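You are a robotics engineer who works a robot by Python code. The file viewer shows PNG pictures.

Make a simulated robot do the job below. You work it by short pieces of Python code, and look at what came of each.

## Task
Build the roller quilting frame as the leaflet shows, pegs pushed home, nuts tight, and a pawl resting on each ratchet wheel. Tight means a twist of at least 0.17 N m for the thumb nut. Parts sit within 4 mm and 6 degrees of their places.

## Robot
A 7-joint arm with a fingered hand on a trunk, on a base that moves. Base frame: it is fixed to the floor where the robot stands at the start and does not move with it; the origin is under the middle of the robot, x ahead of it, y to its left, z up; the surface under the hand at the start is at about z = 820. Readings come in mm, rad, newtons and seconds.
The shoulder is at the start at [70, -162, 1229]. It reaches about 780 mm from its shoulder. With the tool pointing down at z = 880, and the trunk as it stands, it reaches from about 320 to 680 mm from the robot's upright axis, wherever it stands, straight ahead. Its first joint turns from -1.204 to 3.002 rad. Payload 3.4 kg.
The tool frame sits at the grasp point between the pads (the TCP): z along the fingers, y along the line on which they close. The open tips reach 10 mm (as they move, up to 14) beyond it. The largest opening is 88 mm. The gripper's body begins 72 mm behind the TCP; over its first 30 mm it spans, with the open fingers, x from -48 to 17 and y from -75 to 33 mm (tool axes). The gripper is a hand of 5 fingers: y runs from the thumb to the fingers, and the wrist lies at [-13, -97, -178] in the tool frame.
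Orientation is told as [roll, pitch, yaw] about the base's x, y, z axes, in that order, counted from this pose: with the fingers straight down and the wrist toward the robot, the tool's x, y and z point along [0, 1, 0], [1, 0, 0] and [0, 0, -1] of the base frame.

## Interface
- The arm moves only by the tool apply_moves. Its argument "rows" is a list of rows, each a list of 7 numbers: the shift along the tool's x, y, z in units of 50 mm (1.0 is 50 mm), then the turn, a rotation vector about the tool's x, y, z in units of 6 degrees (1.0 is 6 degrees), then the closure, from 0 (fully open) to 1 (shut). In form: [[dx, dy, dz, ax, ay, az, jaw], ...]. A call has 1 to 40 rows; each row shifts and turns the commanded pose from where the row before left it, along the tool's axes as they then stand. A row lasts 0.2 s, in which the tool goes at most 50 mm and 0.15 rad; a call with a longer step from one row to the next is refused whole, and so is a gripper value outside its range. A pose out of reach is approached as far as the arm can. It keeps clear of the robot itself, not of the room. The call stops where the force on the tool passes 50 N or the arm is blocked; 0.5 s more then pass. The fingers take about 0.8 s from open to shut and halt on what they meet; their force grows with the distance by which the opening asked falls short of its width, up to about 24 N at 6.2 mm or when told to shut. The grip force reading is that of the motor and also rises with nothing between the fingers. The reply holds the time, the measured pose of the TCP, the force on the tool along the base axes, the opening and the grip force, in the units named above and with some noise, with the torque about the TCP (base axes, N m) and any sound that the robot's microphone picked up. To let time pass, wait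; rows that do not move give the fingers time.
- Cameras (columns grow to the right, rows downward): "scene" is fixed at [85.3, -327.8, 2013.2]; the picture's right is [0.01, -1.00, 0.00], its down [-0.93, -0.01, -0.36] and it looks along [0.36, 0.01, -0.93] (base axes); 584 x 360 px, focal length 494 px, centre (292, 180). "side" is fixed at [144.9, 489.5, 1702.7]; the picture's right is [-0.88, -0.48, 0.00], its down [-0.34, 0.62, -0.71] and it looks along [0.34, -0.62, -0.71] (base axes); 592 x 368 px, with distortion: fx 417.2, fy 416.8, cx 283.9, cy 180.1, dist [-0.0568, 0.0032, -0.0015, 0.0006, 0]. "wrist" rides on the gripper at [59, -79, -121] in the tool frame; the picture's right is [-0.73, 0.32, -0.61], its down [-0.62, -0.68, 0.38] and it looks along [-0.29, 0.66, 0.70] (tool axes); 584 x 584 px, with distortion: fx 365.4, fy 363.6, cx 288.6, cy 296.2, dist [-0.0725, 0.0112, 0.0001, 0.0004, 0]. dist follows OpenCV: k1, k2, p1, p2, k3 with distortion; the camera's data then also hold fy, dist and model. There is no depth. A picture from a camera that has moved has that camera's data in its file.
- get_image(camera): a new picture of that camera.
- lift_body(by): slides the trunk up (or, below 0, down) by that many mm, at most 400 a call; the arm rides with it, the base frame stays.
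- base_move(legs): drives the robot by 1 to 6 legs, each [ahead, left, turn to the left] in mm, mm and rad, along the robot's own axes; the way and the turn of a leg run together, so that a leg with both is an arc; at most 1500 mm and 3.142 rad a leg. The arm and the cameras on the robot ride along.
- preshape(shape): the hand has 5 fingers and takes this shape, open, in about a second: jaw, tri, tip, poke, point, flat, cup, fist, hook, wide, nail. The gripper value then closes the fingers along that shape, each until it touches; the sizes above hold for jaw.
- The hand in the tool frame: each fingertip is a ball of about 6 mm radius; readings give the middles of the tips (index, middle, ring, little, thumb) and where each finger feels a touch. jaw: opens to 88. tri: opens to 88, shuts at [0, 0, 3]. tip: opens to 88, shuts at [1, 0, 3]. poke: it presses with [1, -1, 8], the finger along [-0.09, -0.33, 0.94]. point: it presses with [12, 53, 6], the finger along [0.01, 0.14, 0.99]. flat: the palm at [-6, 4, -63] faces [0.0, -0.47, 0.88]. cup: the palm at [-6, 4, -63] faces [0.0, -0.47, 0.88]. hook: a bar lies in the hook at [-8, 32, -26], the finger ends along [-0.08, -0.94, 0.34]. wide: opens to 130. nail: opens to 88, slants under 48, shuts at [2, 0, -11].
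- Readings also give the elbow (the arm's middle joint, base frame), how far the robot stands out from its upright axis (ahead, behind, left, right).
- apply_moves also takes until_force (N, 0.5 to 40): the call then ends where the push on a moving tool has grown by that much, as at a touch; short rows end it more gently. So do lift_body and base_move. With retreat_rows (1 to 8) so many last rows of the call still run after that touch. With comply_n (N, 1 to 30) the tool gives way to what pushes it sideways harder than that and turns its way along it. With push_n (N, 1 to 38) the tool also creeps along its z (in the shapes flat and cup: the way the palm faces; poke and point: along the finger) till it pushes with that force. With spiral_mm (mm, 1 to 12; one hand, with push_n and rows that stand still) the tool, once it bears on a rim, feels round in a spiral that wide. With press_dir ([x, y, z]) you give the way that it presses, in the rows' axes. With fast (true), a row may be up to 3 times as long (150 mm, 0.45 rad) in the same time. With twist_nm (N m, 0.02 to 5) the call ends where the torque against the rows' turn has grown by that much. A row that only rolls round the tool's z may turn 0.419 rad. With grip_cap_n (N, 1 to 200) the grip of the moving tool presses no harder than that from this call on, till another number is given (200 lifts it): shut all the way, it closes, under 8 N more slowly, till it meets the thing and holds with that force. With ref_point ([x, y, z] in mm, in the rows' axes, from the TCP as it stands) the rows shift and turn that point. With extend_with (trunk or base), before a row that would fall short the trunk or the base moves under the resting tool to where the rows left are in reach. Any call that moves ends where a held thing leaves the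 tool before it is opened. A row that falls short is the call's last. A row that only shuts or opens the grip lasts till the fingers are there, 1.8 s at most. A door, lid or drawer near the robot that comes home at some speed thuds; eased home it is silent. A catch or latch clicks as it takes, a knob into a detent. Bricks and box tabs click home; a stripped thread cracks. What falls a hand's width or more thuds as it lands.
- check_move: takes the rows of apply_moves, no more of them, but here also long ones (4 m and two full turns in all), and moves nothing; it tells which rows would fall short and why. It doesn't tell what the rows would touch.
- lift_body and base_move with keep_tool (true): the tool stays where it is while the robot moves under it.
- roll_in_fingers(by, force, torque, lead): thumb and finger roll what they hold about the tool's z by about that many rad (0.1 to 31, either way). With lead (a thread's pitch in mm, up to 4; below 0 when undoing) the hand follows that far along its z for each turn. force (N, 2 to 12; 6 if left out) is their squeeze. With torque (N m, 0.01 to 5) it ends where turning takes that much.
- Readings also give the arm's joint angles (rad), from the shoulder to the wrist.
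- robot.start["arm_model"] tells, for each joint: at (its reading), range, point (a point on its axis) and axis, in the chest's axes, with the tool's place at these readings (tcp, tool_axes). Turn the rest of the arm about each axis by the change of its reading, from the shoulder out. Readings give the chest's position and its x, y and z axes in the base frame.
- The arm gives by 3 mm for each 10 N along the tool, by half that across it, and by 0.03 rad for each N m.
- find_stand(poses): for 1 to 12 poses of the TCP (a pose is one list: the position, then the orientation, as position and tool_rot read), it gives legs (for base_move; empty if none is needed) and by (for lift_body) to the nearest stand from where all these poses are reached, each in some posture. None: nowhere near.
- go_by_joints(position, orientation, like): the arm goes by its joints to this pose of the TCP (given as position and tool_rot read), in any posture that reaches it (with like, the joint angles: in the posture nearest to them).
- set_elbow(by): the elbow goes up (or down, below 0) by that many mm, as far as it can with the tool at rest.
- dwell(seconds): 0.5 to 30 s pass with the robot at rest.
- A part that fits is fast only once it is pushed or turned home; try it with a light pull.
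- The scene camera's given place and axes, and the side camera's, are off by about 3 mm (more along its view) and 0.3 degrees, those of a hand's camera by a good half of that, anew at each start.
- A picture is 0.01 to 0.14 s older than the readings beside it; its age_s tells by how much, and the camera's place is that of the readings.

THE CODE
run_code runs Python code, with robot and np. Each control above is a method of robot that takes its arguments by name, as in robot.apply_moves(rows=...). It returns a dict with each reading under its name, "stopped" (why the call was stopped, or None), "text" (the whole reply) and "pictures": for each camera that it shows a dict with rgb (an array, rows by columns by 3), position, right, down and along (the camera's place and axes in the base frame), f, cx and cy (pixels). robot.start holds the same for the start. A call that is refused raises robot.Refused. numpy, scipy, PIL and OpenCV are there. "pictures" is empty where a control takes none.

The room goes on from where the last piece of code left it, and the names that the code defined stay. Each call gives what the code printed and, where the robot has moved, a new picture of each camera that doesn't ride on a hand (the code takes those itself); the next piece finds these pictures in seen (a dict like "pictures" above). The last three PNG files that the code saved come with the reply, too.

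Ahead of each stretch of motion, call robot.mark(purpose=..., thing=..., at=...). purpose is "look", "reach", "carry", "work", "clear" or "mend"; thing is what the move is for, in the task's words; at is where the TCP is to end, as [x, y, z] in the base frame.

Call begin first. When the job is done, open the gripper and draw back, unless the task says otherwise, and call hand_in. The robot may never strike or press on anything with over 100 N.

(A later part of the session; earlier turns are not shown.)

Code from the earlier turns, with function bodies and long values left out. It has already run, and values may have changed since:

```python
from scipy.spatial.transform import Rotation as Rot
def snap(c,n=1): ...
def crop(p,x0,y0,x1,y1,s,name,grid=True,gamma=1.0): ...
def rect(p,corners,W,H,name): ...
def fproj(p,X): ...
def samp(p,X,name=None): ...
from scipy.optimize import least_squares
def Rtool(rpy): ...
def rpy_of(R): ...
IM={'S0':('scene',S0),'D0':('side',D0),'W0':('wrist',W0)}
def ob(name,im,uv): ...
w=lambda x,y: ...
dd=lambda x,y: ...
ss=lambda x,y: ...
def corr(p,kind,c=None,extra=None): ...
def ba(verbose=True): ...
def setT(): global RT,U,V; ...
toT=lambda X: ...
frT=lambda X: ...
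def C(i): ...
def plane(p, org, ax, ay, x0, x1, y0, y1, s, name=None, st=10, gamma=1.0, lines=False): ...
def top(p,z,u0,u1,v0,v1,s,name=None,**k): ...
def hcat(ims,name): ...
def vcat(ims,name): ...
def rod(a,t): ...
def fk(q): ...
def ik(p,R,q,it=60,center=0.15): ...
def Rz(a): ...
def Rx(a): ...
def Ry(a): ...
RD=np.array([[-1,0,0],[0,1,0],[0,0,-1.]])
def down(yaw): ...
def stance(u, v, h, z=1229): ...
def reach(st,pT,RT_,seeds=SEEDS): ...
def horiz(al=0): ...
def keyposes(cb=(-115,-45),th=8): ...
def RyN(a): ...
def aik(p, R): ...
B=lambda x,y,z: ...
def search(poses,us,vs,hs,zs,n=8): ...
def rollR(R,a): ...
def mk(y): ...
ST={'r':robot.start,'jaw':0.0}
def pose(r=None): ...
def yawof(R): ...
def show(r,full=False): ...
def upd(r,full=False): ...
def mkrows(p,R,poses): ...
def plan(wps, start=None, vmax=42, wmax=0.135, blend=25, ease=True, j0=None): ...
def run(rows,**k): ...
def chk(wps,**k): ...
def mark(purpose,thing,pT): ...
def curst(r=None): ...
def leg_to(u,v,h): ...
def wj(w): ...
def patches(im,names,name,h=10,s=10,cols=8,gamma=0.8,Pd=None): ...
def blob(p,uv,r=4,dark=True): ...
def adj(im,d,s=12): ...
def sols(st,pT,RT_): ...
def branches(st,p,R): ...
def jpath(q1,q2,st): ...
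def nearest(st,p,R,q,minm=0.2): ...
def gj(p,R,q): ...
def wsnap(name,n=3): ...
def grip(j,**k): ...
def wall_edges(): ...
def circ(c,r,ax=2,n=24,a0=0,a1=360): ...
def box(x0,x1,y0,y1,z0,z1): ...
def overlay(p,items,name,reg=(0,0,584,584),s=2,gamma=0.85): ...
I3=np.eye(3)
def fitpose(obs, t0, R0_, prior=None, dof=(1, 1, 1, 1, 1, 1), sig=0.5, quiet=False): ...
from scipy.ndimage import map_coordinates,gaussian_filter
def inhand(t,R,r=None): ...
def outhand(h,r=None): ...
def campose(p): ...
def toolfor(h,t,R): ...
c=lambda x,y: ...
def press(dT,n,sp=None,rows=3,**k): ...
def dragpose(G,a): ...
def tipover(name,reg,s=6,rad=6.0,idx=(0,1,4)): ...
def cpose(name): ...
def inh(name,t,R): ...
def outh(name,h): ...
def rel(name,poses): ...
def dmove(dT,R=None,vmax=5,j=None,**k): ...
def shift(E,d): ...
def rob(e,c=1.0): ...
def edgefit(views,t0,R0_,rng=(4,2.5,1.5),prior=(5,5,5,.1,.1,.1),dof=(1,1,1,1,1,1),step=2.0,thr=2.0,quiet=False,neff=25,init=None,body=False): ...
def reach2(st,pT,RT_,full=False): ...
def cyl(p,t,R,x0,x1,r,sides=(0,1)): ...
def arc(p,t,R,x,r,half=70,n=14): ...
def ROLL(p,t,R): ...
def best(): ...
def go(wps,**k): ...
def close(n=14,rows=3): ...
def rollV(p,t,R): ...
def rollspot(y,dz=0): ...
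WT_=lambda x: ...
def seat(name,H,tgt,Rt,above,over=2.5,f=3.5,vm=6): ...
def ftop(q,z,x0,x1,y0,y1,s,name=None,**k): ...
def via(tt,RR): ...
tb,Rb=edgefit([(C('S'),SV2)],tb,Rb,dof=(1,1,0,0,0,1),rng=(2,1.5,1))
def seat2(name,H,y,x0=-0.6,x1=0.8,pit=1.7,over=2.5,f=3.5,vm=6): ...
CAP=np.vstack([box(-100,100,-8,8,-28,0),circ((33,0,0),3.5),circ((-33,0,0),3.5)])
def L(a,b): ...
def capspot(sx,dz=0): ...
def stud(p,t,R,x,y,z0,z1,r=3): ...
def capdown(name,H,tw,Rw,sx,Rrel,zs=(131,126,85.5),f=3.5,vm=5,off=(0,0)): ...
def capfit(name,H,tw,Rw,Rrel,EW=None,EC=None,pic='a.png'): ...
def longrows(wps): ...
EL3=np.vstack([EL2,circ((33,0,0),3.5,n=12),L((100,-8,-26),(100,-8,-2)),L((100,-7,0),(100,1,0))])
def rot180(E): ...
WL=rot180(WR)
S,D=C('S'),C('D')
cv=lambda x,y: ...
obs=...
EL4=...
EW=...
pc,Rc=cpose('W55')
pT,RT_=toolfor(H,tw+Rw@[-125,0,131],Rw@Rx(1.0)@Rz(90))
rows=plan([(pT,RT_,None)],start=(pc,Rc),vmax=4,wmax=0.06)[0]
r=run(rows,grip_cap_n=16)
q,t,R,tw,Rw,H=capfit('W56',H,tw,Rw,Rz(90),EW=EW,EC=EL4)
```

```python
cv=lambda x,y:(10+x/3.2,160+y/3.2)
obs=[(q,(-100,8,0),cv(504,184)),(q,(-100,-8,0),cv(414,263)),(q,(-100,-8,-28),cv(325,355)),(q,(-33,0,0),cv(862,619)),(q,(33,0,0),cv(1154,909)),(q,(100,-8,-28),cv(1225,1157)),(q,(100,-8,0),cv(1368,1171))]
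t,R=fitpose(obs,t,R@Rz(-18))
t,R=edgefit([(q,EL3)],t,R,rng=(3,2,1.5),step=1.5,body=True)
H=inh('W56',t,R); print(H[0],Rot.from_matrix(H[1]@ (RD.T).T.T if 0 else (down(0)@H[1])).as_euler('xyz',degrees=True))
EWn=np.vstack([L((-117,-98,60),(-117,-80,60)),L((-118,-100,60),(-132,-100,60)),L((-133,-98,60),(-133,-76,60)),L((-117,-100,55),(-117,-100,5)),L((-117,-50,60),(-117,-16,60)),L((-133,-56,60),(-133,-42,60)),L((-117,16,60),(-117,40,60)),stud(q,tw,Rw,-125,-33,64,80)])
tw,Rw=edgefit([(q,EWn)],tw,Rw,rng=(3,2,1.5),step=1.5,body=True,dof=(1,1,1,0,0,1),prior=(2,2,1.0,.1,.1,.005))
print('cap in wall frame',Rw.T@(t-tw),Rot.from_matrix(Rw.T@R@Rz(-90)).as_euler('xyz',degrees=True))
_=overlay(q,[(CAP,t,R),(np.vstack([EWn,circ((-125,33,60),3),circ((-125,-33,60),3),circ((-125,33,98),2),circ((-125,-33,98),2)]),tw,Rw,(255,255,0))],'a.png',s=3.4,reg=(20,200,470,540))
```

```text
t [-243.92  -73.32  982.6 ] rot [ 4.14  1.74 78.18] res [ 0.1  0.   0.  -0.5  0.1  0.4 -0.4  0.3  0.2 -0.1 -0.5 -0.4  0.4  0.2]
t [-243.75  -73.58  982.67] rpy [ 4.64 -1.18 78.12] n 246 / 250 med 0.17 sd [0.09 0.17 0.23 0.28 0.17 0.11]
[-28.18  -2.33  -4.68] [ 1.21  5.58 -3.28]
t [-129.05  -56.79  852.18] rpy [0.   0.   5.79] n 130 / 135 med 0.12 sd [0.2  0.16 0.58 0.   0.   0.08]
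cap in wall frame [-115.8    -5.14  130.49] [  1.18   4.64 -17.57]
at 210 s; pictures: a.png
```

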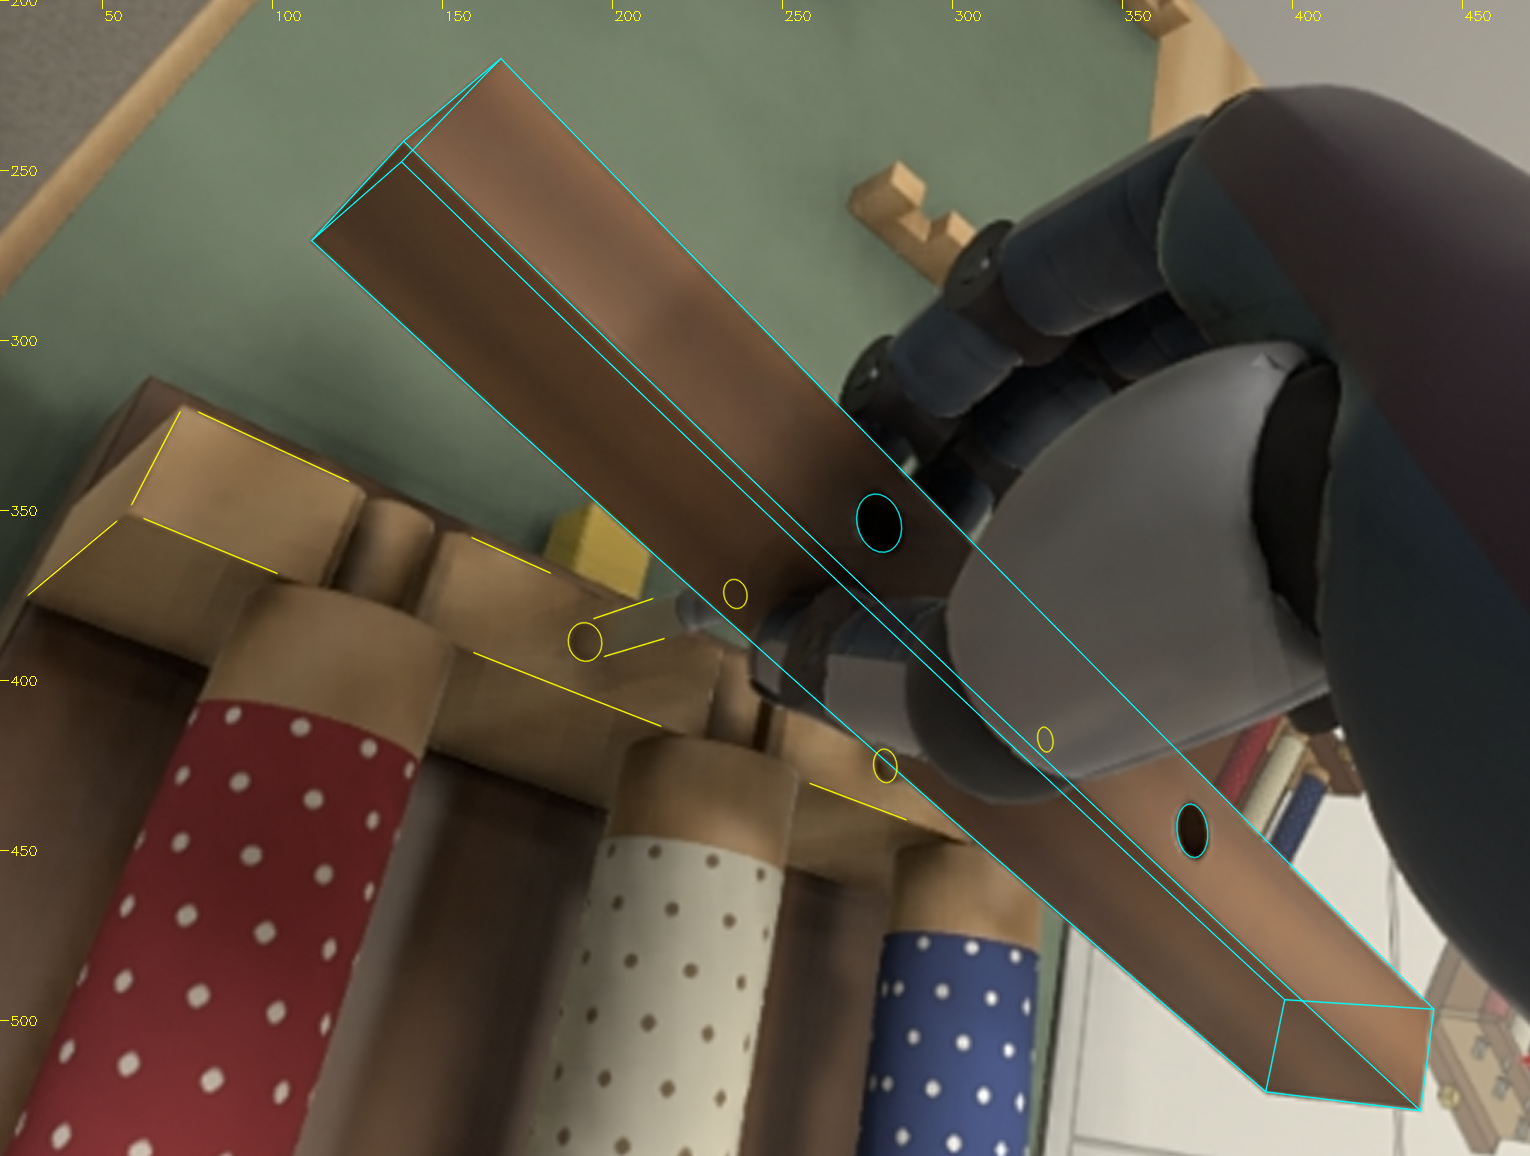

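```python
pc,Rc=cpose('W56')
pT,RT_=toolfor(H,tw+Rw@[-125,0,130.5],Rw@Rx(0.7)@Rz(90))
rows=plan([(pT,RT_,None)],start=(pc,Rc),vmax=4,wmax=0.055)[0]
r=run(rows)
print(r['fingertips'])
q,t,R,tw,Rw,H=capfit('W57',H,tw,Rw,Rz(90),EW=WL,EC=EL3)
print(H[0],Rot.from_matrix(down(0)@H[1]).as_euler('xyz',degrees=True))
```

```text
t 212.0 stop None | T [-251.11  -97.43  975.3 ] yaw 98.99 z [ 0.01  0.11 -0.99] | F [0.5  0.38 0.1 ] M [-0.04 -0.04  0.  ] w 9.7 g 16.0 q [-0.88  1.02  0.61  1.33  1.97 -1.22 -1.97]
    touch: [[7.5, 7.0, 3.1], [-8.8, 7.1, 3.5], -, -, [-0.9, -9.1, 2.8]]
    joints allow a turn about the tool's z of: [1.047, -1.92]
[[6.8, 11.4, 2.8], [-8.9, 9.0, 1.6], [-20.7, -3.1, -55.5], [-31.1, -4.1, -60.3], [-1.4, -12.8, 2.8]]
t [-254.7   -68.29  984.2 ] rpy [ 0.32 -1.63 97.57] n 247 / 250 med 0.25 sd [0.09 0.19 0.27 0.29 0.19 0.12]
t [-128.77  -56.82  852.79] rpy [0.   0.   5.86] n 152 / 152 med 0.15 sd [0.15 0.15 0.32 0.   0.   0.06]
cap in wall frame [-126.44    1.44  131.42] [1.63 0.32 1.72]
[-29.33  -1.47  -4.81] [ 1.66  4.66 -1.54]
at 212 s; pictures: scene, side, a.png
```

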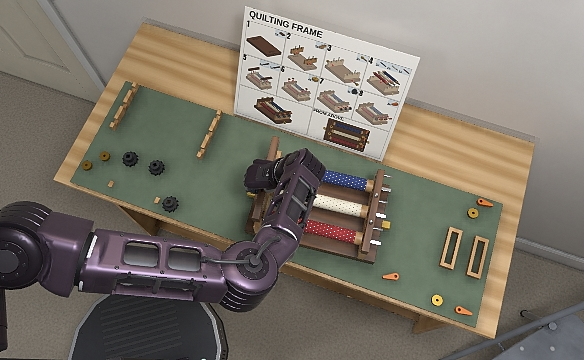

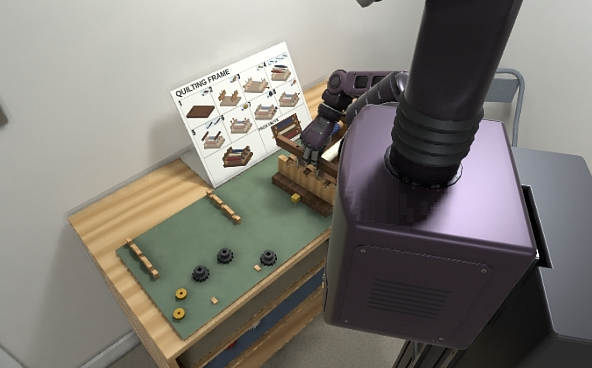

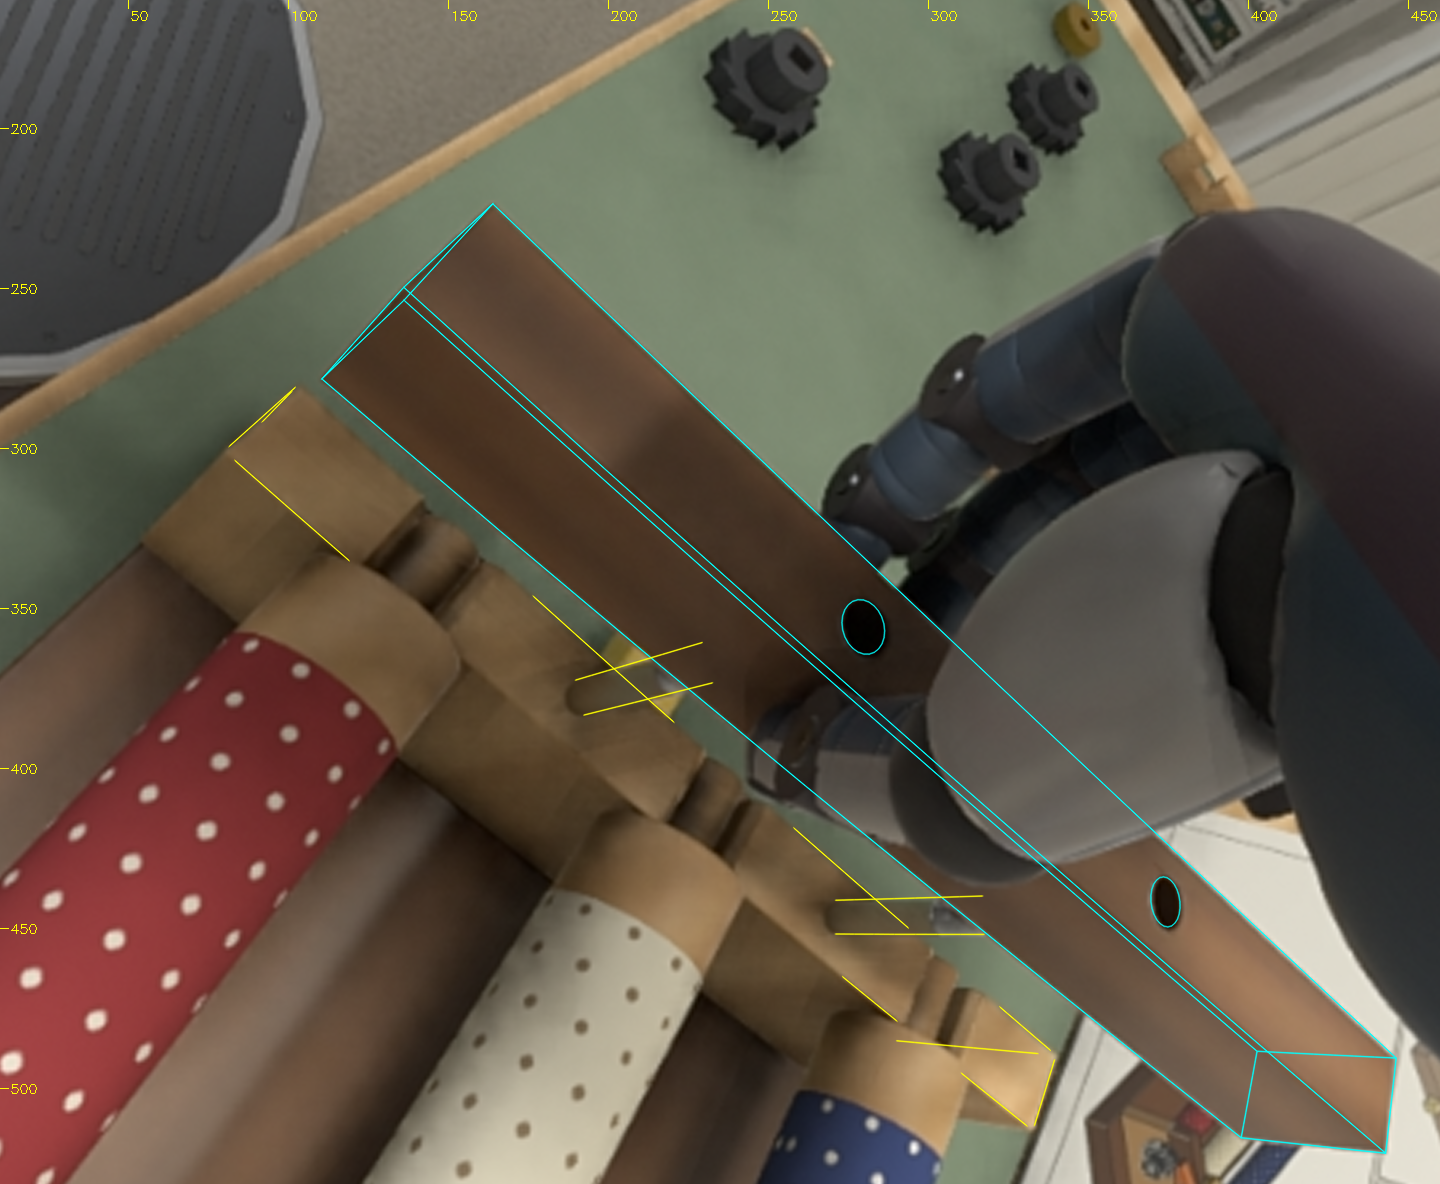

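```python
mark('carry','plain cap bar',toolfor(H,tw+Rw@[-125,0,88],Rw@Rz(90))[0])
r=capdown('W57',H,tw,Rw,-1,Rx(0.5)@Rz(90),zs=(128.5,120,85.5),f=5,vm=4)
q,t,R,tw2,Rw2,H=capfit('W58',H,tw,Rw,Rz(90),EC=EL3)
```

```text
t 215.4 stop stopped in row 14: the force on the tool changed by as much as was asked; the commanded pose now lies on the row's line, as far along as the tool got | T [-250.48  -97.42  937.6 ] yaw 97.21 z [ 0.02  0.09 -1.  ] | F [-0.72 -0.99  0.3 ] M [-0.03 -0.01 -0.02] w 9.7 g 15.7 q [-0.72  1.    0.45  1.21  1.94 -1.2  -2.01]
    touch: [[7.0, 6.5, 3.1], [-8.4, 7.0, 2.3], -, -, [-1.1, -8.6, 3.0]]
    joints allow a turn about the tool's z of: [1.047, -1.92]
    stopped in row 14: the force on the tool changed by as much as was asked; the commanded pose now lies on the row's line, as far along as the tool got
t [-253.34  -69.28  946.75] rpy [-1.88 -0.3  96.03] n 239 / 250 med 0.19 sd [0.09 0.18 0.26 0.32 0.18 0.13]
cap in wall frame [-125.19    0.32   93.97] [ 0.3  -1.88  0.16]
at 215 s; pictures: scene, side, a.png
```

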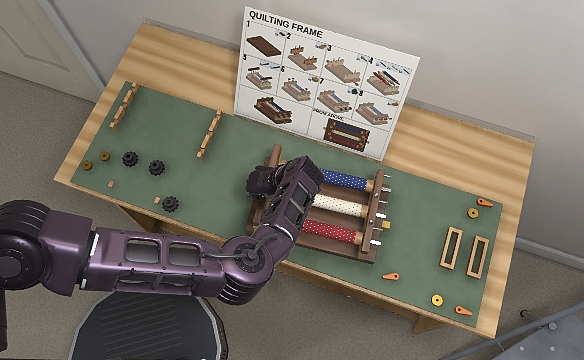

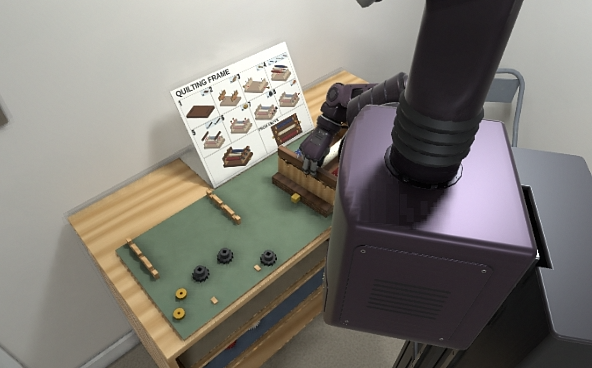

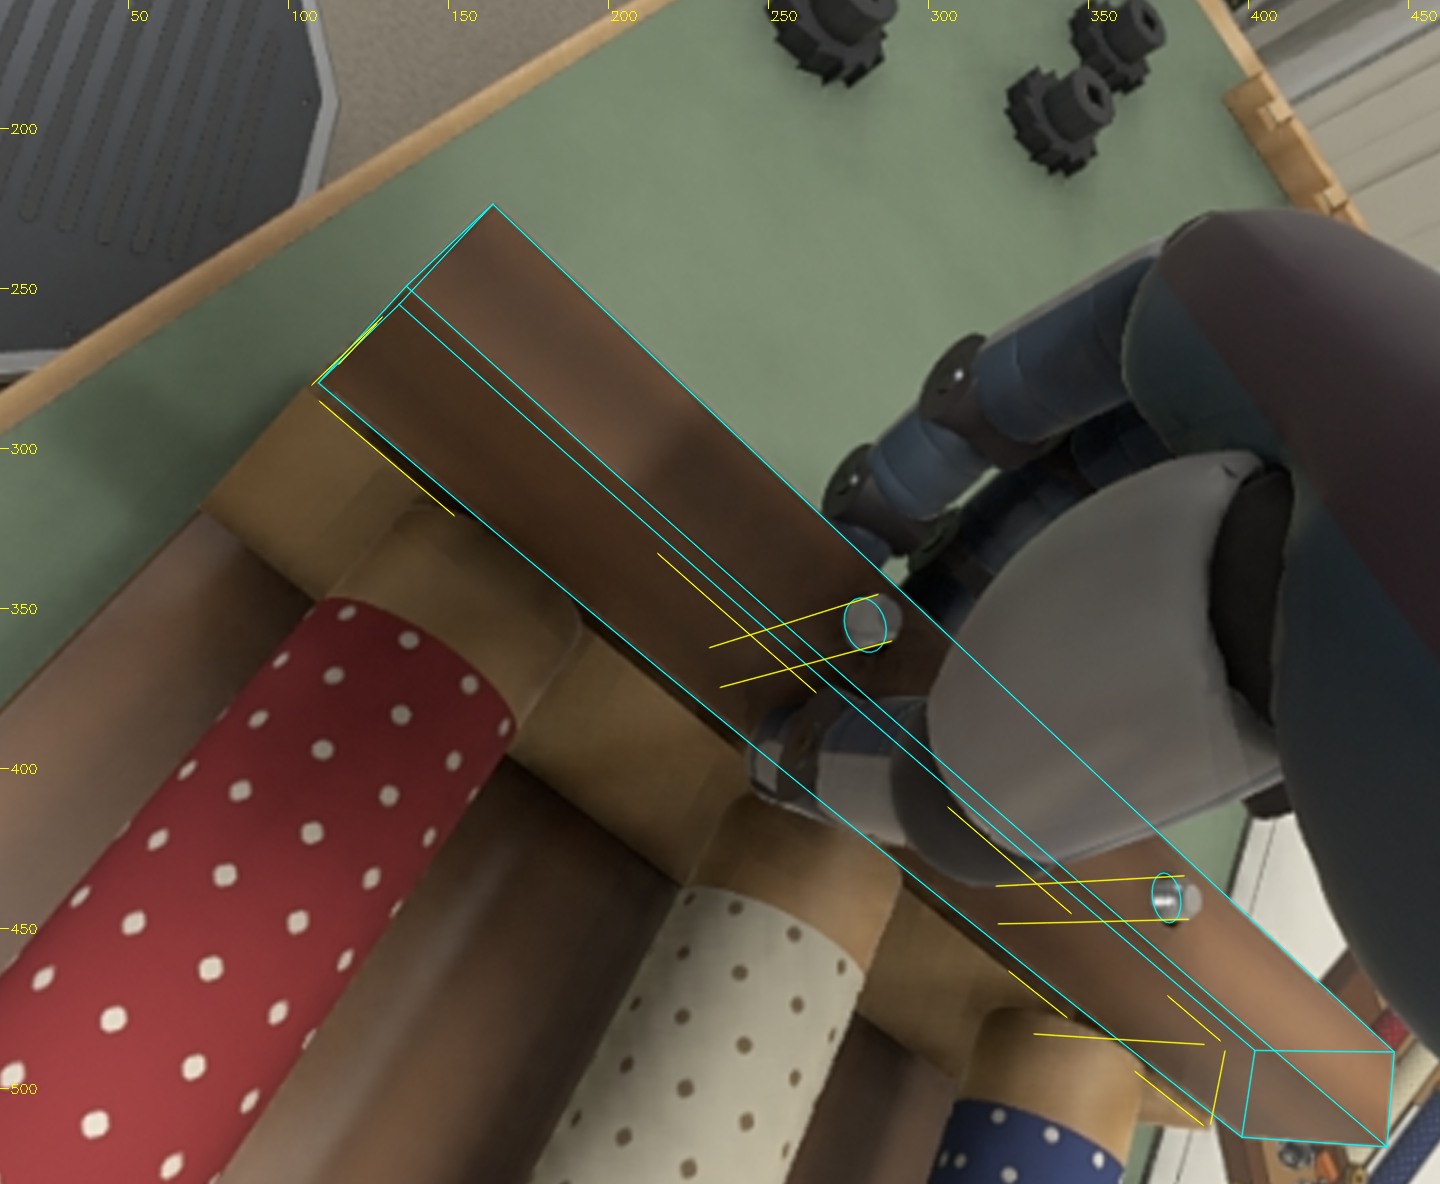

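```python
pc,Rc=cpose('W58')
W=[]
for x,z,a in [(-125.7,94.3,0.8),(-125.7,90,0.8),(-125.4,85.5,0.3)]:
    pT,RT_=toolfor(H,tw+Rw@[x,0.2,z],Rw@Ry(a)@Rz(90)); W.append((pT,RT_,None))
rows,_=plan(W,start=(pc,Rc),vmax=2.5,blend=0.3,wmax=0.025)
r=run(rows,until_force=6)
q,t,R,tw2,Rw2,H=capfit('W59',H,tw,Rw,Rz(90),EC=EL3)
```

```text
t 217.6 stop stopped in row 7: the force on the tool changed by as much as was asked; the commanded pose now lies on the row's line, as far along as the tool got | T [-250.84  -96.07  931.9 ] yaw 97.15 z [-0.02  0.09 -1.  ] | F [-0.53 -0.29  0.8 ] M [ 0.04 -0.04 -0.05] w 9.6 g 16.2 q [-0.69  1.03  0.37  1.13  2.03 -1.2  -2.08]
    touch: [[5.5, 6.8, 2.5], [-5.4, 7.1, 2.6], -, -, [-1.1, -8.8, 3.2]]
    joints allow a turn about the tool's z of: [1.222, -1.745]
    stopped in row 7: the force on the tool changed by as much as was asked; the commanded pose now lies on the row's line, as far along as the tool got
t [-254.03  -69.09  938.92] rpy [ 0.57 -0.43 96.42] n 228 / 250 med 0.22 sd [0.11 0.21 0.28 0.33 0.19 0.13]
cap in wall frame [-125.86    0.57   86.13] [0.43 0.57 0.57]
at 218 s; pictures: scene, side, a.png
```

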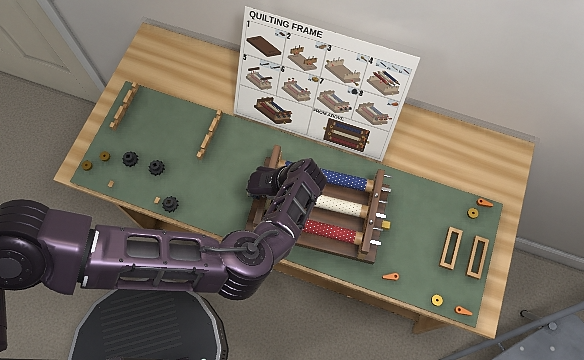

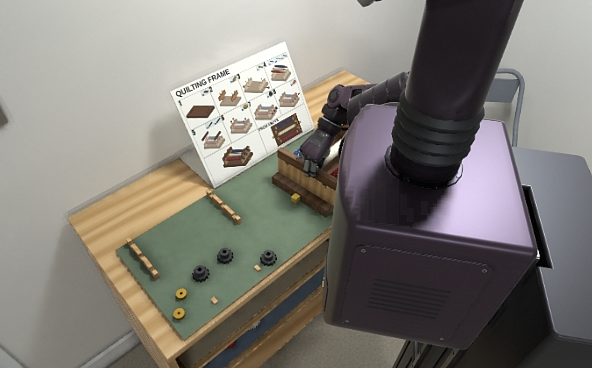

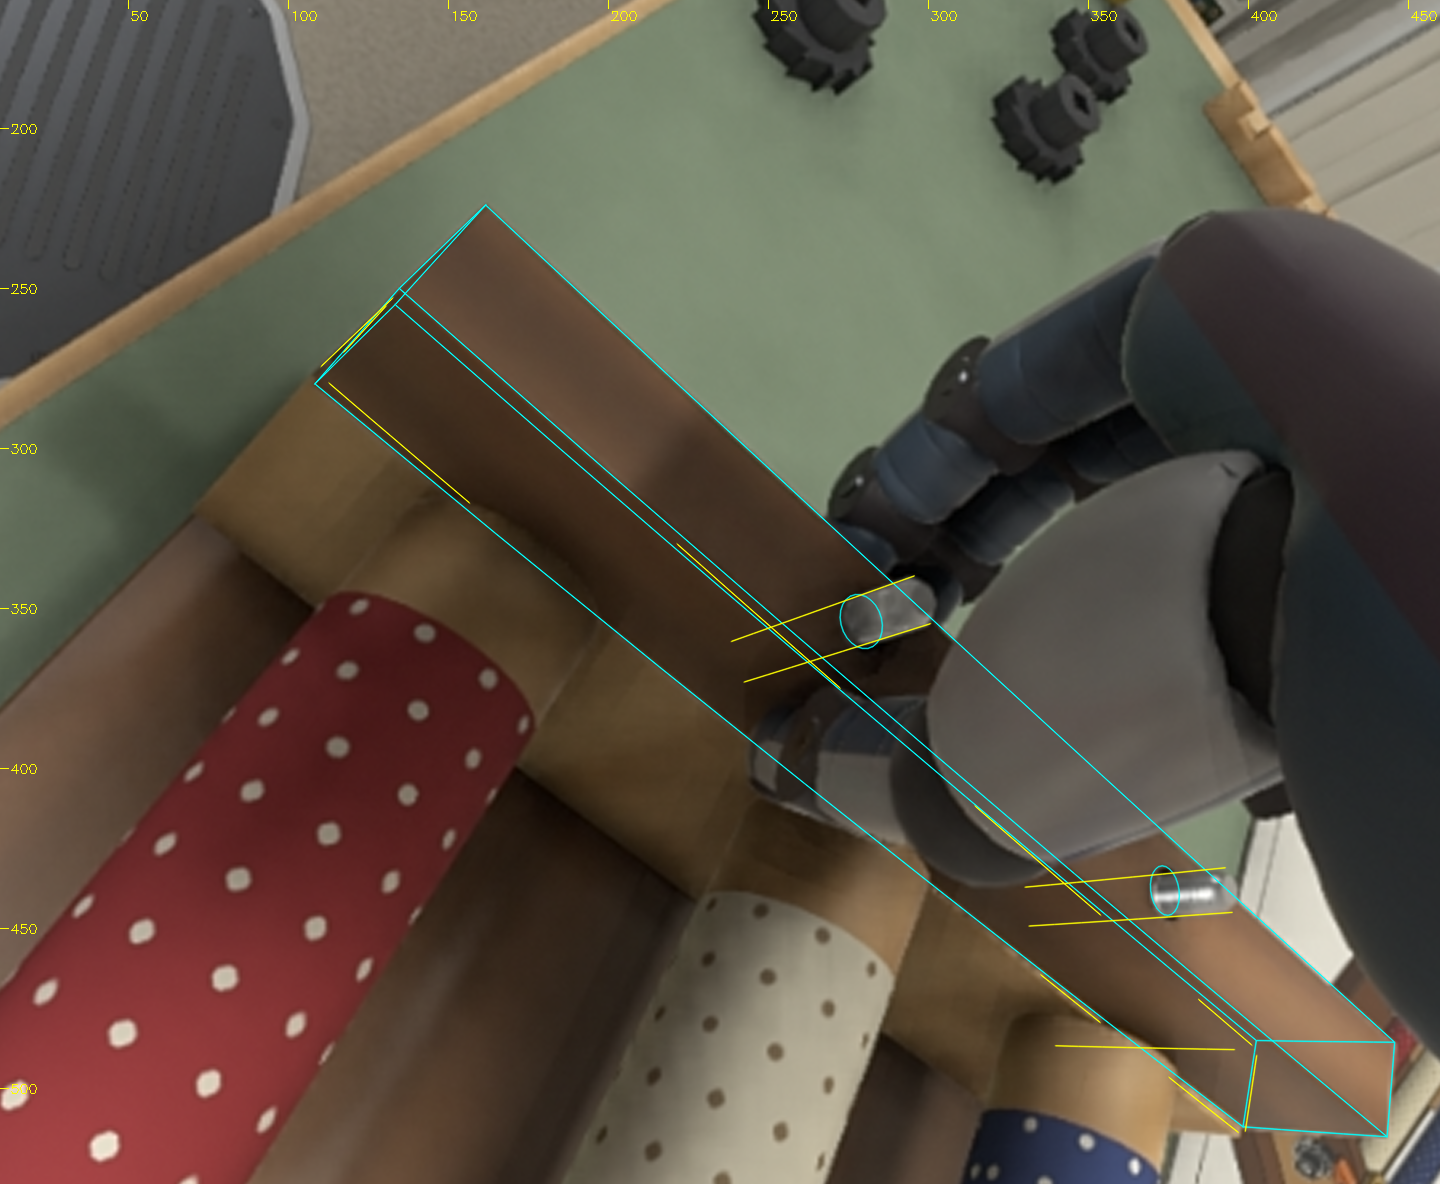

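```python
st=curst(); print(st[0])
def studtop(sx,sy,z=98): return tb+Rb@[125*sx,33*sy,z]
NUT={'A':np.array([-729,-146.4,838.]),'B':np.array([-697.3,-107.3,838.]),'C':np.array([204.8,-171.3,838]),'D':np.array([237,66.5,838])}
for yw in (30,45,60,75,90):
    print(yw,[round(reach2(st,NUT[k]+[0,0,-5],down(yw)),2) for k in 'AB'],[round(reach2(st,studtop(-1,sy,z),down(yw)),2) for sy in(1,-1) for z in(90,125)])
for yw in (-30,-45,-60,-75,-84):
    print(yw,[round(reach2(st,studtop(sx,sy,z),down(yw)),2) for sx in(-1,1) for sy in(1,-1) for z in(90,125)])
```

```text
[-545.98 -554.9  1379.1 ]
30 [np.float64(0.5), np.float64(0.57)] [np.float64(0.53), np.float64(0.46), np.float64(0.44), np.float64(0.39)]
45 [np.float64(0.62), np.float64(0.75)] [np.float64(0.53), np.float64(0.44), np.float64(0.41), np.float64(0.35)]
60 [np.float64(0.84), np.float64(0.95)] [np.float64(0.51), np.float64(0.41), np.float64(0.35), np.float64(0.3)]
75 [np.float64(1.0), np.float64(1.09)] [np.float64(0.41), np.float64(0.41), np.float64(0.32), np.float64(0.26)]
90 [np.float64(1.02), np.float64(1.0)] [np.float64(0.25), np.float64(0.28), np.float64(0.32), np.float64(0.22)]
-30 [np.float64(0.41), np.float64(0.33), np.float64(0.37), np.float64(0.28), -9, np.float64(0.46), np.float64(0.62), np.float64(0.55)]
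-45 [np.float64(0.42), np.float64(0.23), np.float64(0.23), np.float64(0.14), np.float64(0.34), np.float64(0.58), np.float64(0.64), np.float64(0.53)]
-60 [np.float64(0.29), np.float64(0.2), np.float64(0.18), np.float64(0.04), np.float64(0.38), np.float64(0.6), np.float64(0.57), np.float64(0.48)]
-75 [np.float64(0.26), np.float64(0.05), np.float64(0.11), np.float64(0.02), np.float64(0.26), np.float64(0.53), np.float64(0.49), np.float64(0.38)]
-84 [np.float64(0.16), np.float64(-0.01), np.float64(0.09), np.float64(-0.01), -9, np.float64(0.43), np.float64(0.61), np.float64(0.35)]
at 218 s; pictures: none, as the robot has not moved
```

```python
p0,R0c=pose()
mark('clear','plain cap bar',[p0[0]-40,p0[1],990])
grip(wj(28))
r=go([(p0+[0,0,38],None,None),([p0[0]-55,p0[1]-3,992],down(90),None)],vmax=35,blend=12)
mark('reach','thumb nut',NUT['B'])
r=upd(robot.preshape(shape='nail')); ST['jaw']=0; print(r['fingertips'])
r=go([(NUT['B']+[60,0,75],down(62),wj(38)),(NUT['B']+[0,0,28],down(60),None)],vmax=42,blend=20)
print(r['fingertips'])
q=wsnap('W60',4)
NUTM=np.vstack([circ((0,0,0),12.4),circ((0,0,0),3.3),circ((0,0,-12),12.4)])
_=overlay(q,[(NUTM,NUT['B'],I3),(NUTM,NUT['A'],I3)],'a.png',s=2)
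IM['S']=('scene',snap('scene',4)); IM['D']=('side',snap('side',4)); S,D=C('S'),C('D')
hcat([crop(D,120,220,230,330,7,None,gamma=0.8),crop(D,255,120,345,230,7,None,gamma=0.8)],'b.png')
```

```text
t 219.0 stop None | T [-250.8   -97.11  931.2 ] yaw 97.27 z [-0.02  0.09 -1.  ] | F [-0.44 -0.26 -0.7 ] M [0.02 0.02 0.  ] w 27.6 g 0.1 q [-0.69  1.02  0.37  1.13  2.03 -1.2  -2.08]
    mean force: [0.06, -0.08, 0.64]
    joints allow a turn about the tool's z of: [1.222, -1.745]
t 220.4 stop None | T [-306.43  -99.61  992.7 ] yaw 90.34 z [-0. -0. -1.] | F [-0.35 -0.23  0.  ] M [-0.02  0.02 -0.01] w 27.6 g 0.1 q [-0.92  1.04  0.61  1.54  1.95 -1.12 -1.6 ]
    joints allow a turn about the tool's z of: [2.094, -1.047]
t 221.3 stop None | T [-306.34  -99.58  992.6 ] yaw 90.45 z [-0. -0. -1.] | F [-0.45  0.37 -0.1 ] M [ 0.02  0.01 -0.03] w 83.6 g 0.0 q [-0.92  1.04  0.61  1.53  1.95 -1.12 -1.6 ]
[[0.0, 48.8, 2.2], [-7.2, -3.0, -37.7], [-21.1, -7.1, -46.3], [-31.4, -7.5, -51.9], [-0.1, -48.7, 2.7]]
t 224.7 stop None | T [-695.73 -104.94  865.9 ] yaw 59.97 z [-0. -0. -1.] | F [0.31 0.32 0.1 ] M [-0.    0.04  0.02] w 38.3 g 0.1 q [ 0.1   0.39 -0.4   1.53  0.47 -0.83 -0.11]
    joints allow a turn about the tool's z of: [1.047, -1.745]
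[[1.5, 25.7, -11.7], [-7.7, -3.2, -38.4], [-21.2, -4.4, -46.5], [-31.4, -7.5, -51.9], [0.8, -25.3, -12.1]]
at 225 s; pictures: scene, side, a.png, b.png
```

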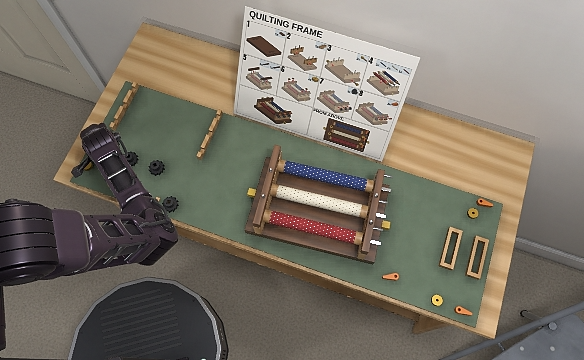

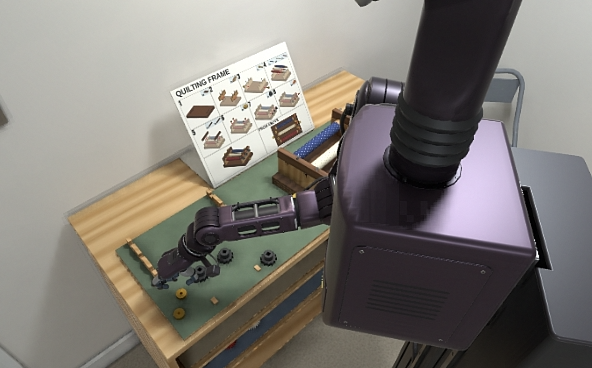

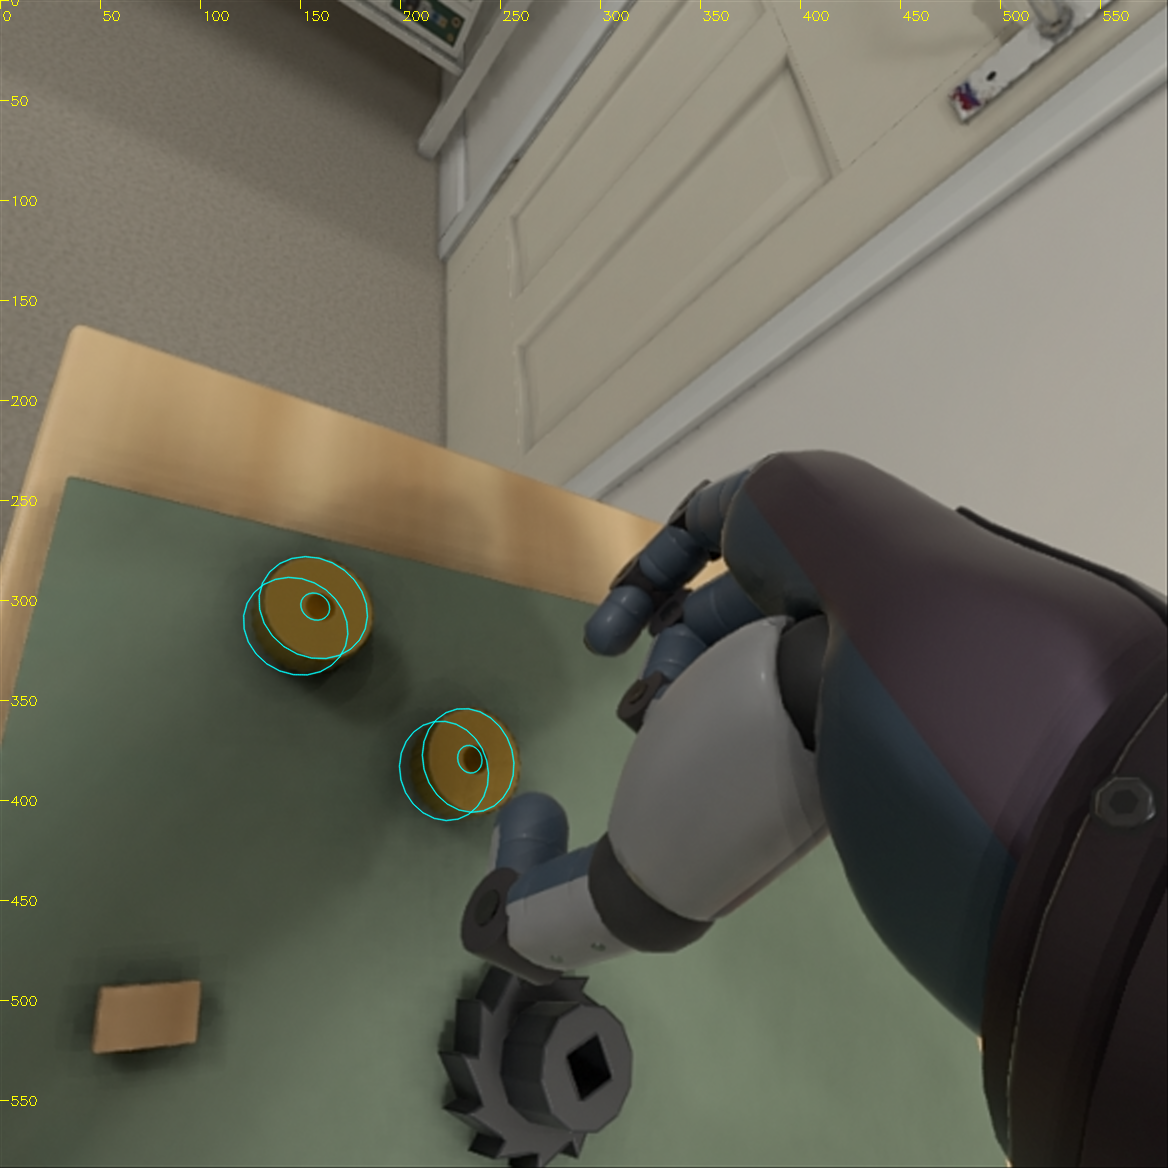

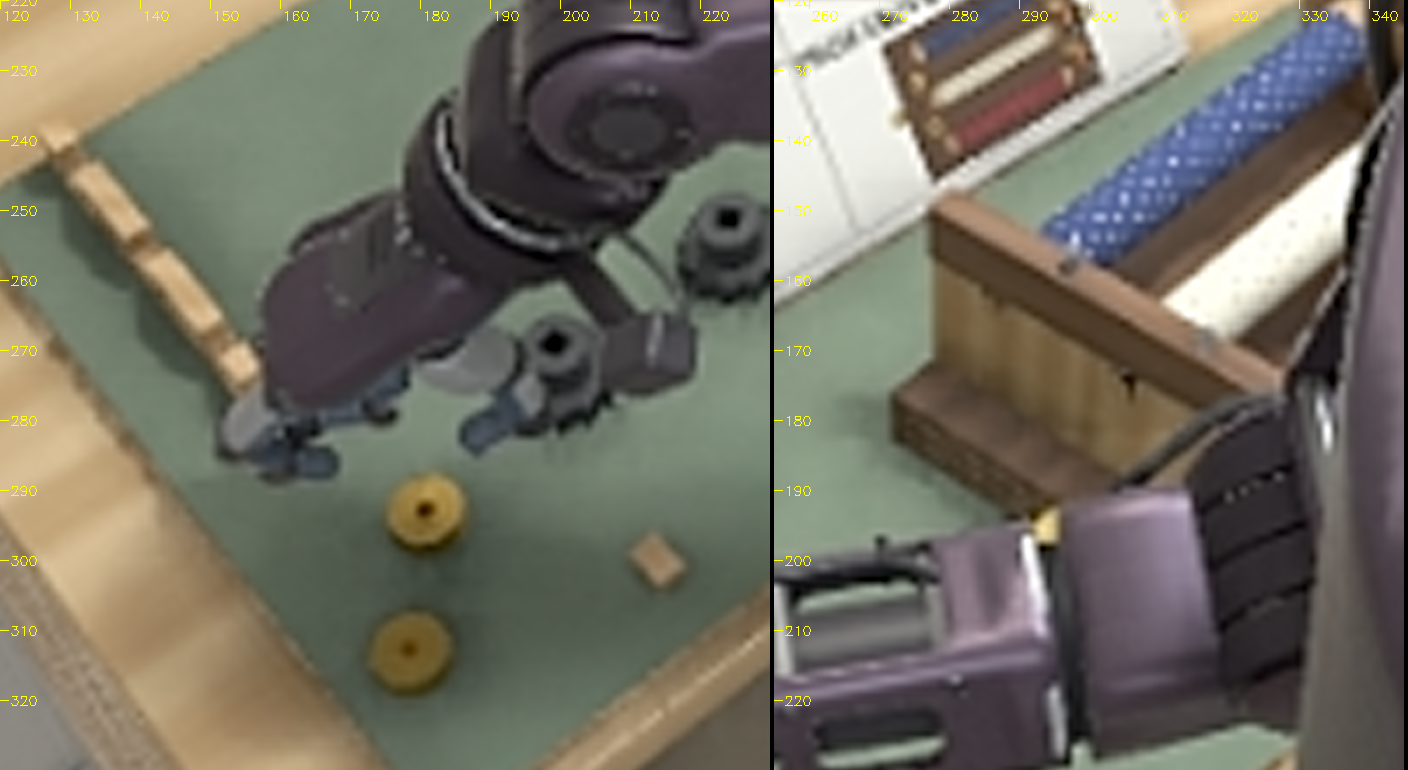

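```python
def circfit(p,c,r,z,rng=2.0,a0=0,a1=360,quiet=False):
    # fit a horizontal circle at height z; returns centre, radius
    img=np.sqrt(gaussian_filter(p['rgbf'],(0.6,0.6,0))+4)*16; c=np.array(c[:2],float)
    for it in range(3):
        an=np.radians(np.linspace(a0,a1,72,endpoint=False)); ks=np.arange(-rng,rng+0.01,0.05)
        X=np.zeros((len(an),len(ks),3)); X[...,0]=c[0]+(r+ks)*np.cos(an)[:,None]; X[...,1]=c[1]+(r+ks)*np.sin(an)[:,None]; X[...,2]=z
        u,v=fproj(p,frT(X.reshape(-1,3))); pr=np.stack([map_coordinates(img[...,k],[v,u],order=1,mode='nearest') for k in range(3)],-1).reshape(len(an),len(ks),3)
        g=np.linalg.norm(pr[:,8:]-pr[:,:-8],axis=2); i=g.argmax(1); kk=ks[4:-4][i]; w=g.max(1); ok=(i>0)&(i<g.shape[1]-1)
        P=np.c_[c[0]+(r+kk)*np.cos(an),c[1]+(r+kk)*np.sin(an)][ok]
        s=least_squares(lambda x:np.hypot(P[:,0]-x[0],P[:,1]-x[1])-x[2],[*c,r],loss='cauchy',f_scale=0.15); c=s.x[:2]; r=s.x[2]; rng=max(0.8,rng*0.6)
    if not quiet: print('c',c,'r %.2f'%r,'med %.2f'%np.median(np.abs(s.fun)),ok.sum())
    return c,r
for z in (835,837,839):
    print(z)
    for nm in ('W51','W52','W60'):
        circfit(C(nm),NUT['B'],3.3,z,rng=1.8)
a=top(q,837,-720,-675,-130,-85,14); b=top(q,826,-720,-675,-130,-85,14); c_=top(q,852,-665,-600,-125,-60,9.7)
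hcat([a,b,c_],'a.png')
```

```text
835
c [-698.03 -106.95] r 3.27 med 0.05 72
c [-697.48 -106.58] r 3.32 med 0.04 72
c [-697.3  -106.24] r 2.32 med 0.19 31
837
c [-697.64 -106.96] r 3.23 med 0.05 72
c [-696.94 -106.54] r 3.27 med 0.04 72
c [-697.5  -105.18] r 3.30 med 0.06 72
839
c [-697.26 -106.95] r 3.20 med 0.05 72
c [-696.4  -106.49] r 3.22 med 0.04 72
c [-696.97 -106.37] r 3.25 med 0.05 72
at 225 s; pictures: a.png
```

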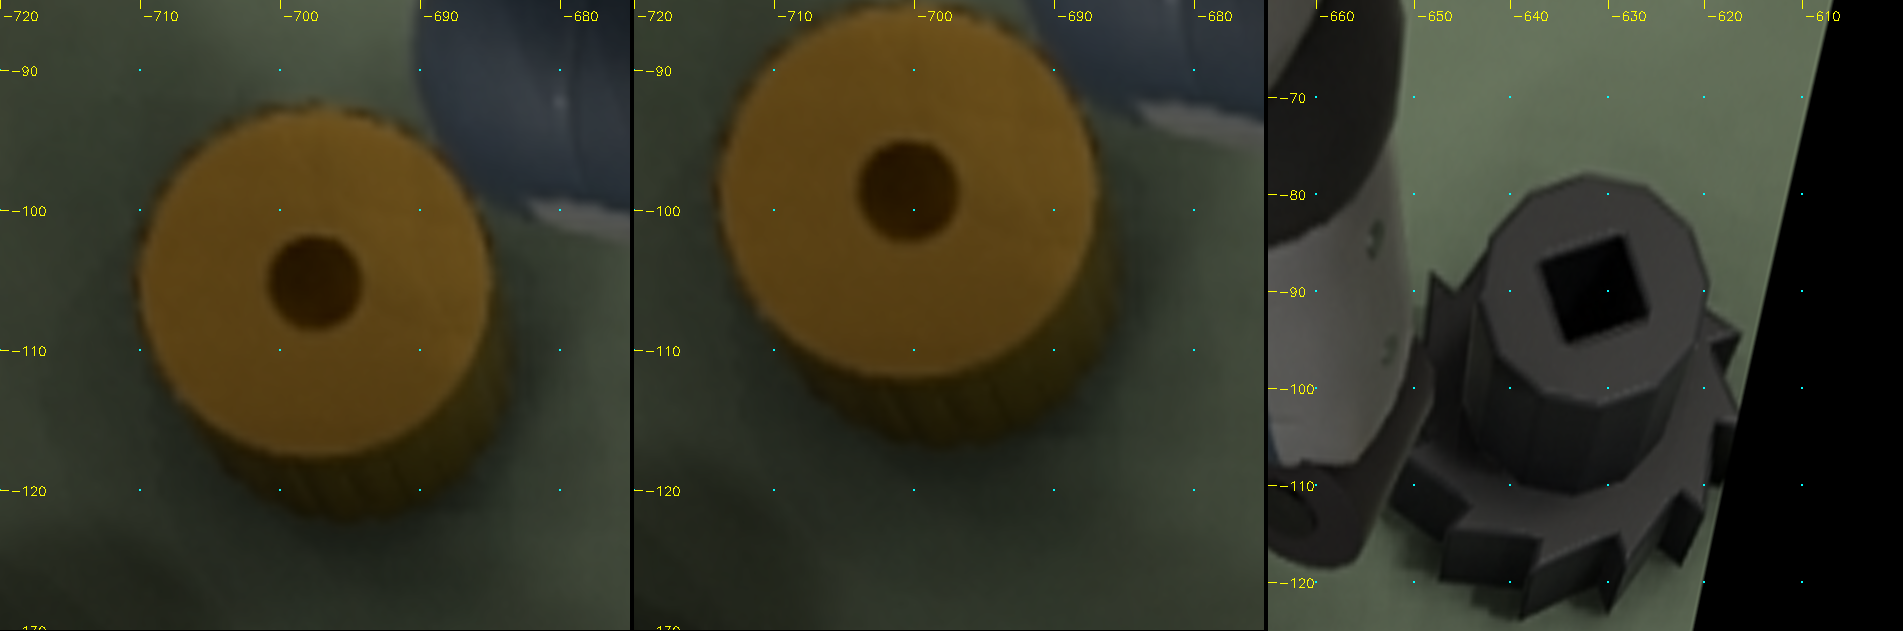

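```python
c,_=circfit(q,(-697,-106.3),3.3,838.7,rng=1.5)
pc,Rc=cpose('W60'); print(pc)
Rg=down(60); TIPN=np.array([1.2,0.0,-11.6])
g=np.r_[c,834.2]-Rg@TIPN
rows,_=plan([(g+[0,0,22],Rg,wj(36)),(g,None,None)],start=(pc,Rc),vmax=12,blend=3)
r=run(rows,until_force=3)
print(r['fingertips'])
q=wsnap('W61',4)
c2,_=circfit(q,c,3.3,838.7,rng=2)
print(inh('W61',np.r_[c2,838.7],I3)[0])
_=overlay(q,[(np.vstack([circ((0,0,0),12.4),circ((0,0,0),3.3),circ((0,0,-8),12.9)]),np.r_[c2,838.7],I3)],'a.png',s=5,reg=(200,260,400,480))
```

```text
c [-697.05 -106.19] r 3.26 med 0.05 72
[-697.58 -104.09  866.88]
t 227.4 stop stopped in row 6: the force on the tool changed by as much as was asked; the commanded pose now lies on the row's line, as far along as the tool got | T [-694.81 -105.46  824.  ] yaw 59.91 z [ 0.  0. -1.] | F [0.12 0.25 2.2 ] M [0.02 0.08 0.  ] w 36.8 g 0.0 q [ 0.12  0.35 -0.43  1.35  0.48 -0.69 -0.17]
    touch: [[3.6, 21.5, -5.5], -, -, -, -]
    joints allow a turn about the tool's z of: [0.873, -1.396]
    stopped in row 6: the force on the tool changed by as much as was asked; the commanded pose now lies on the row's line, as far along as the tool got
[[1.4, 24.6, -10.6], [-7.0, -2.6, -39.8], [-19.7, -5.6, -46.8], [-31.4, -7.5, -51.9], [0.8, -25.3, -12.1]]
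c [-696.77 -107.56] r 3.27 med 0.06 72
[  2.52   0.24 -13.63]
at 227 s; pictures: scene, side, a.png
```

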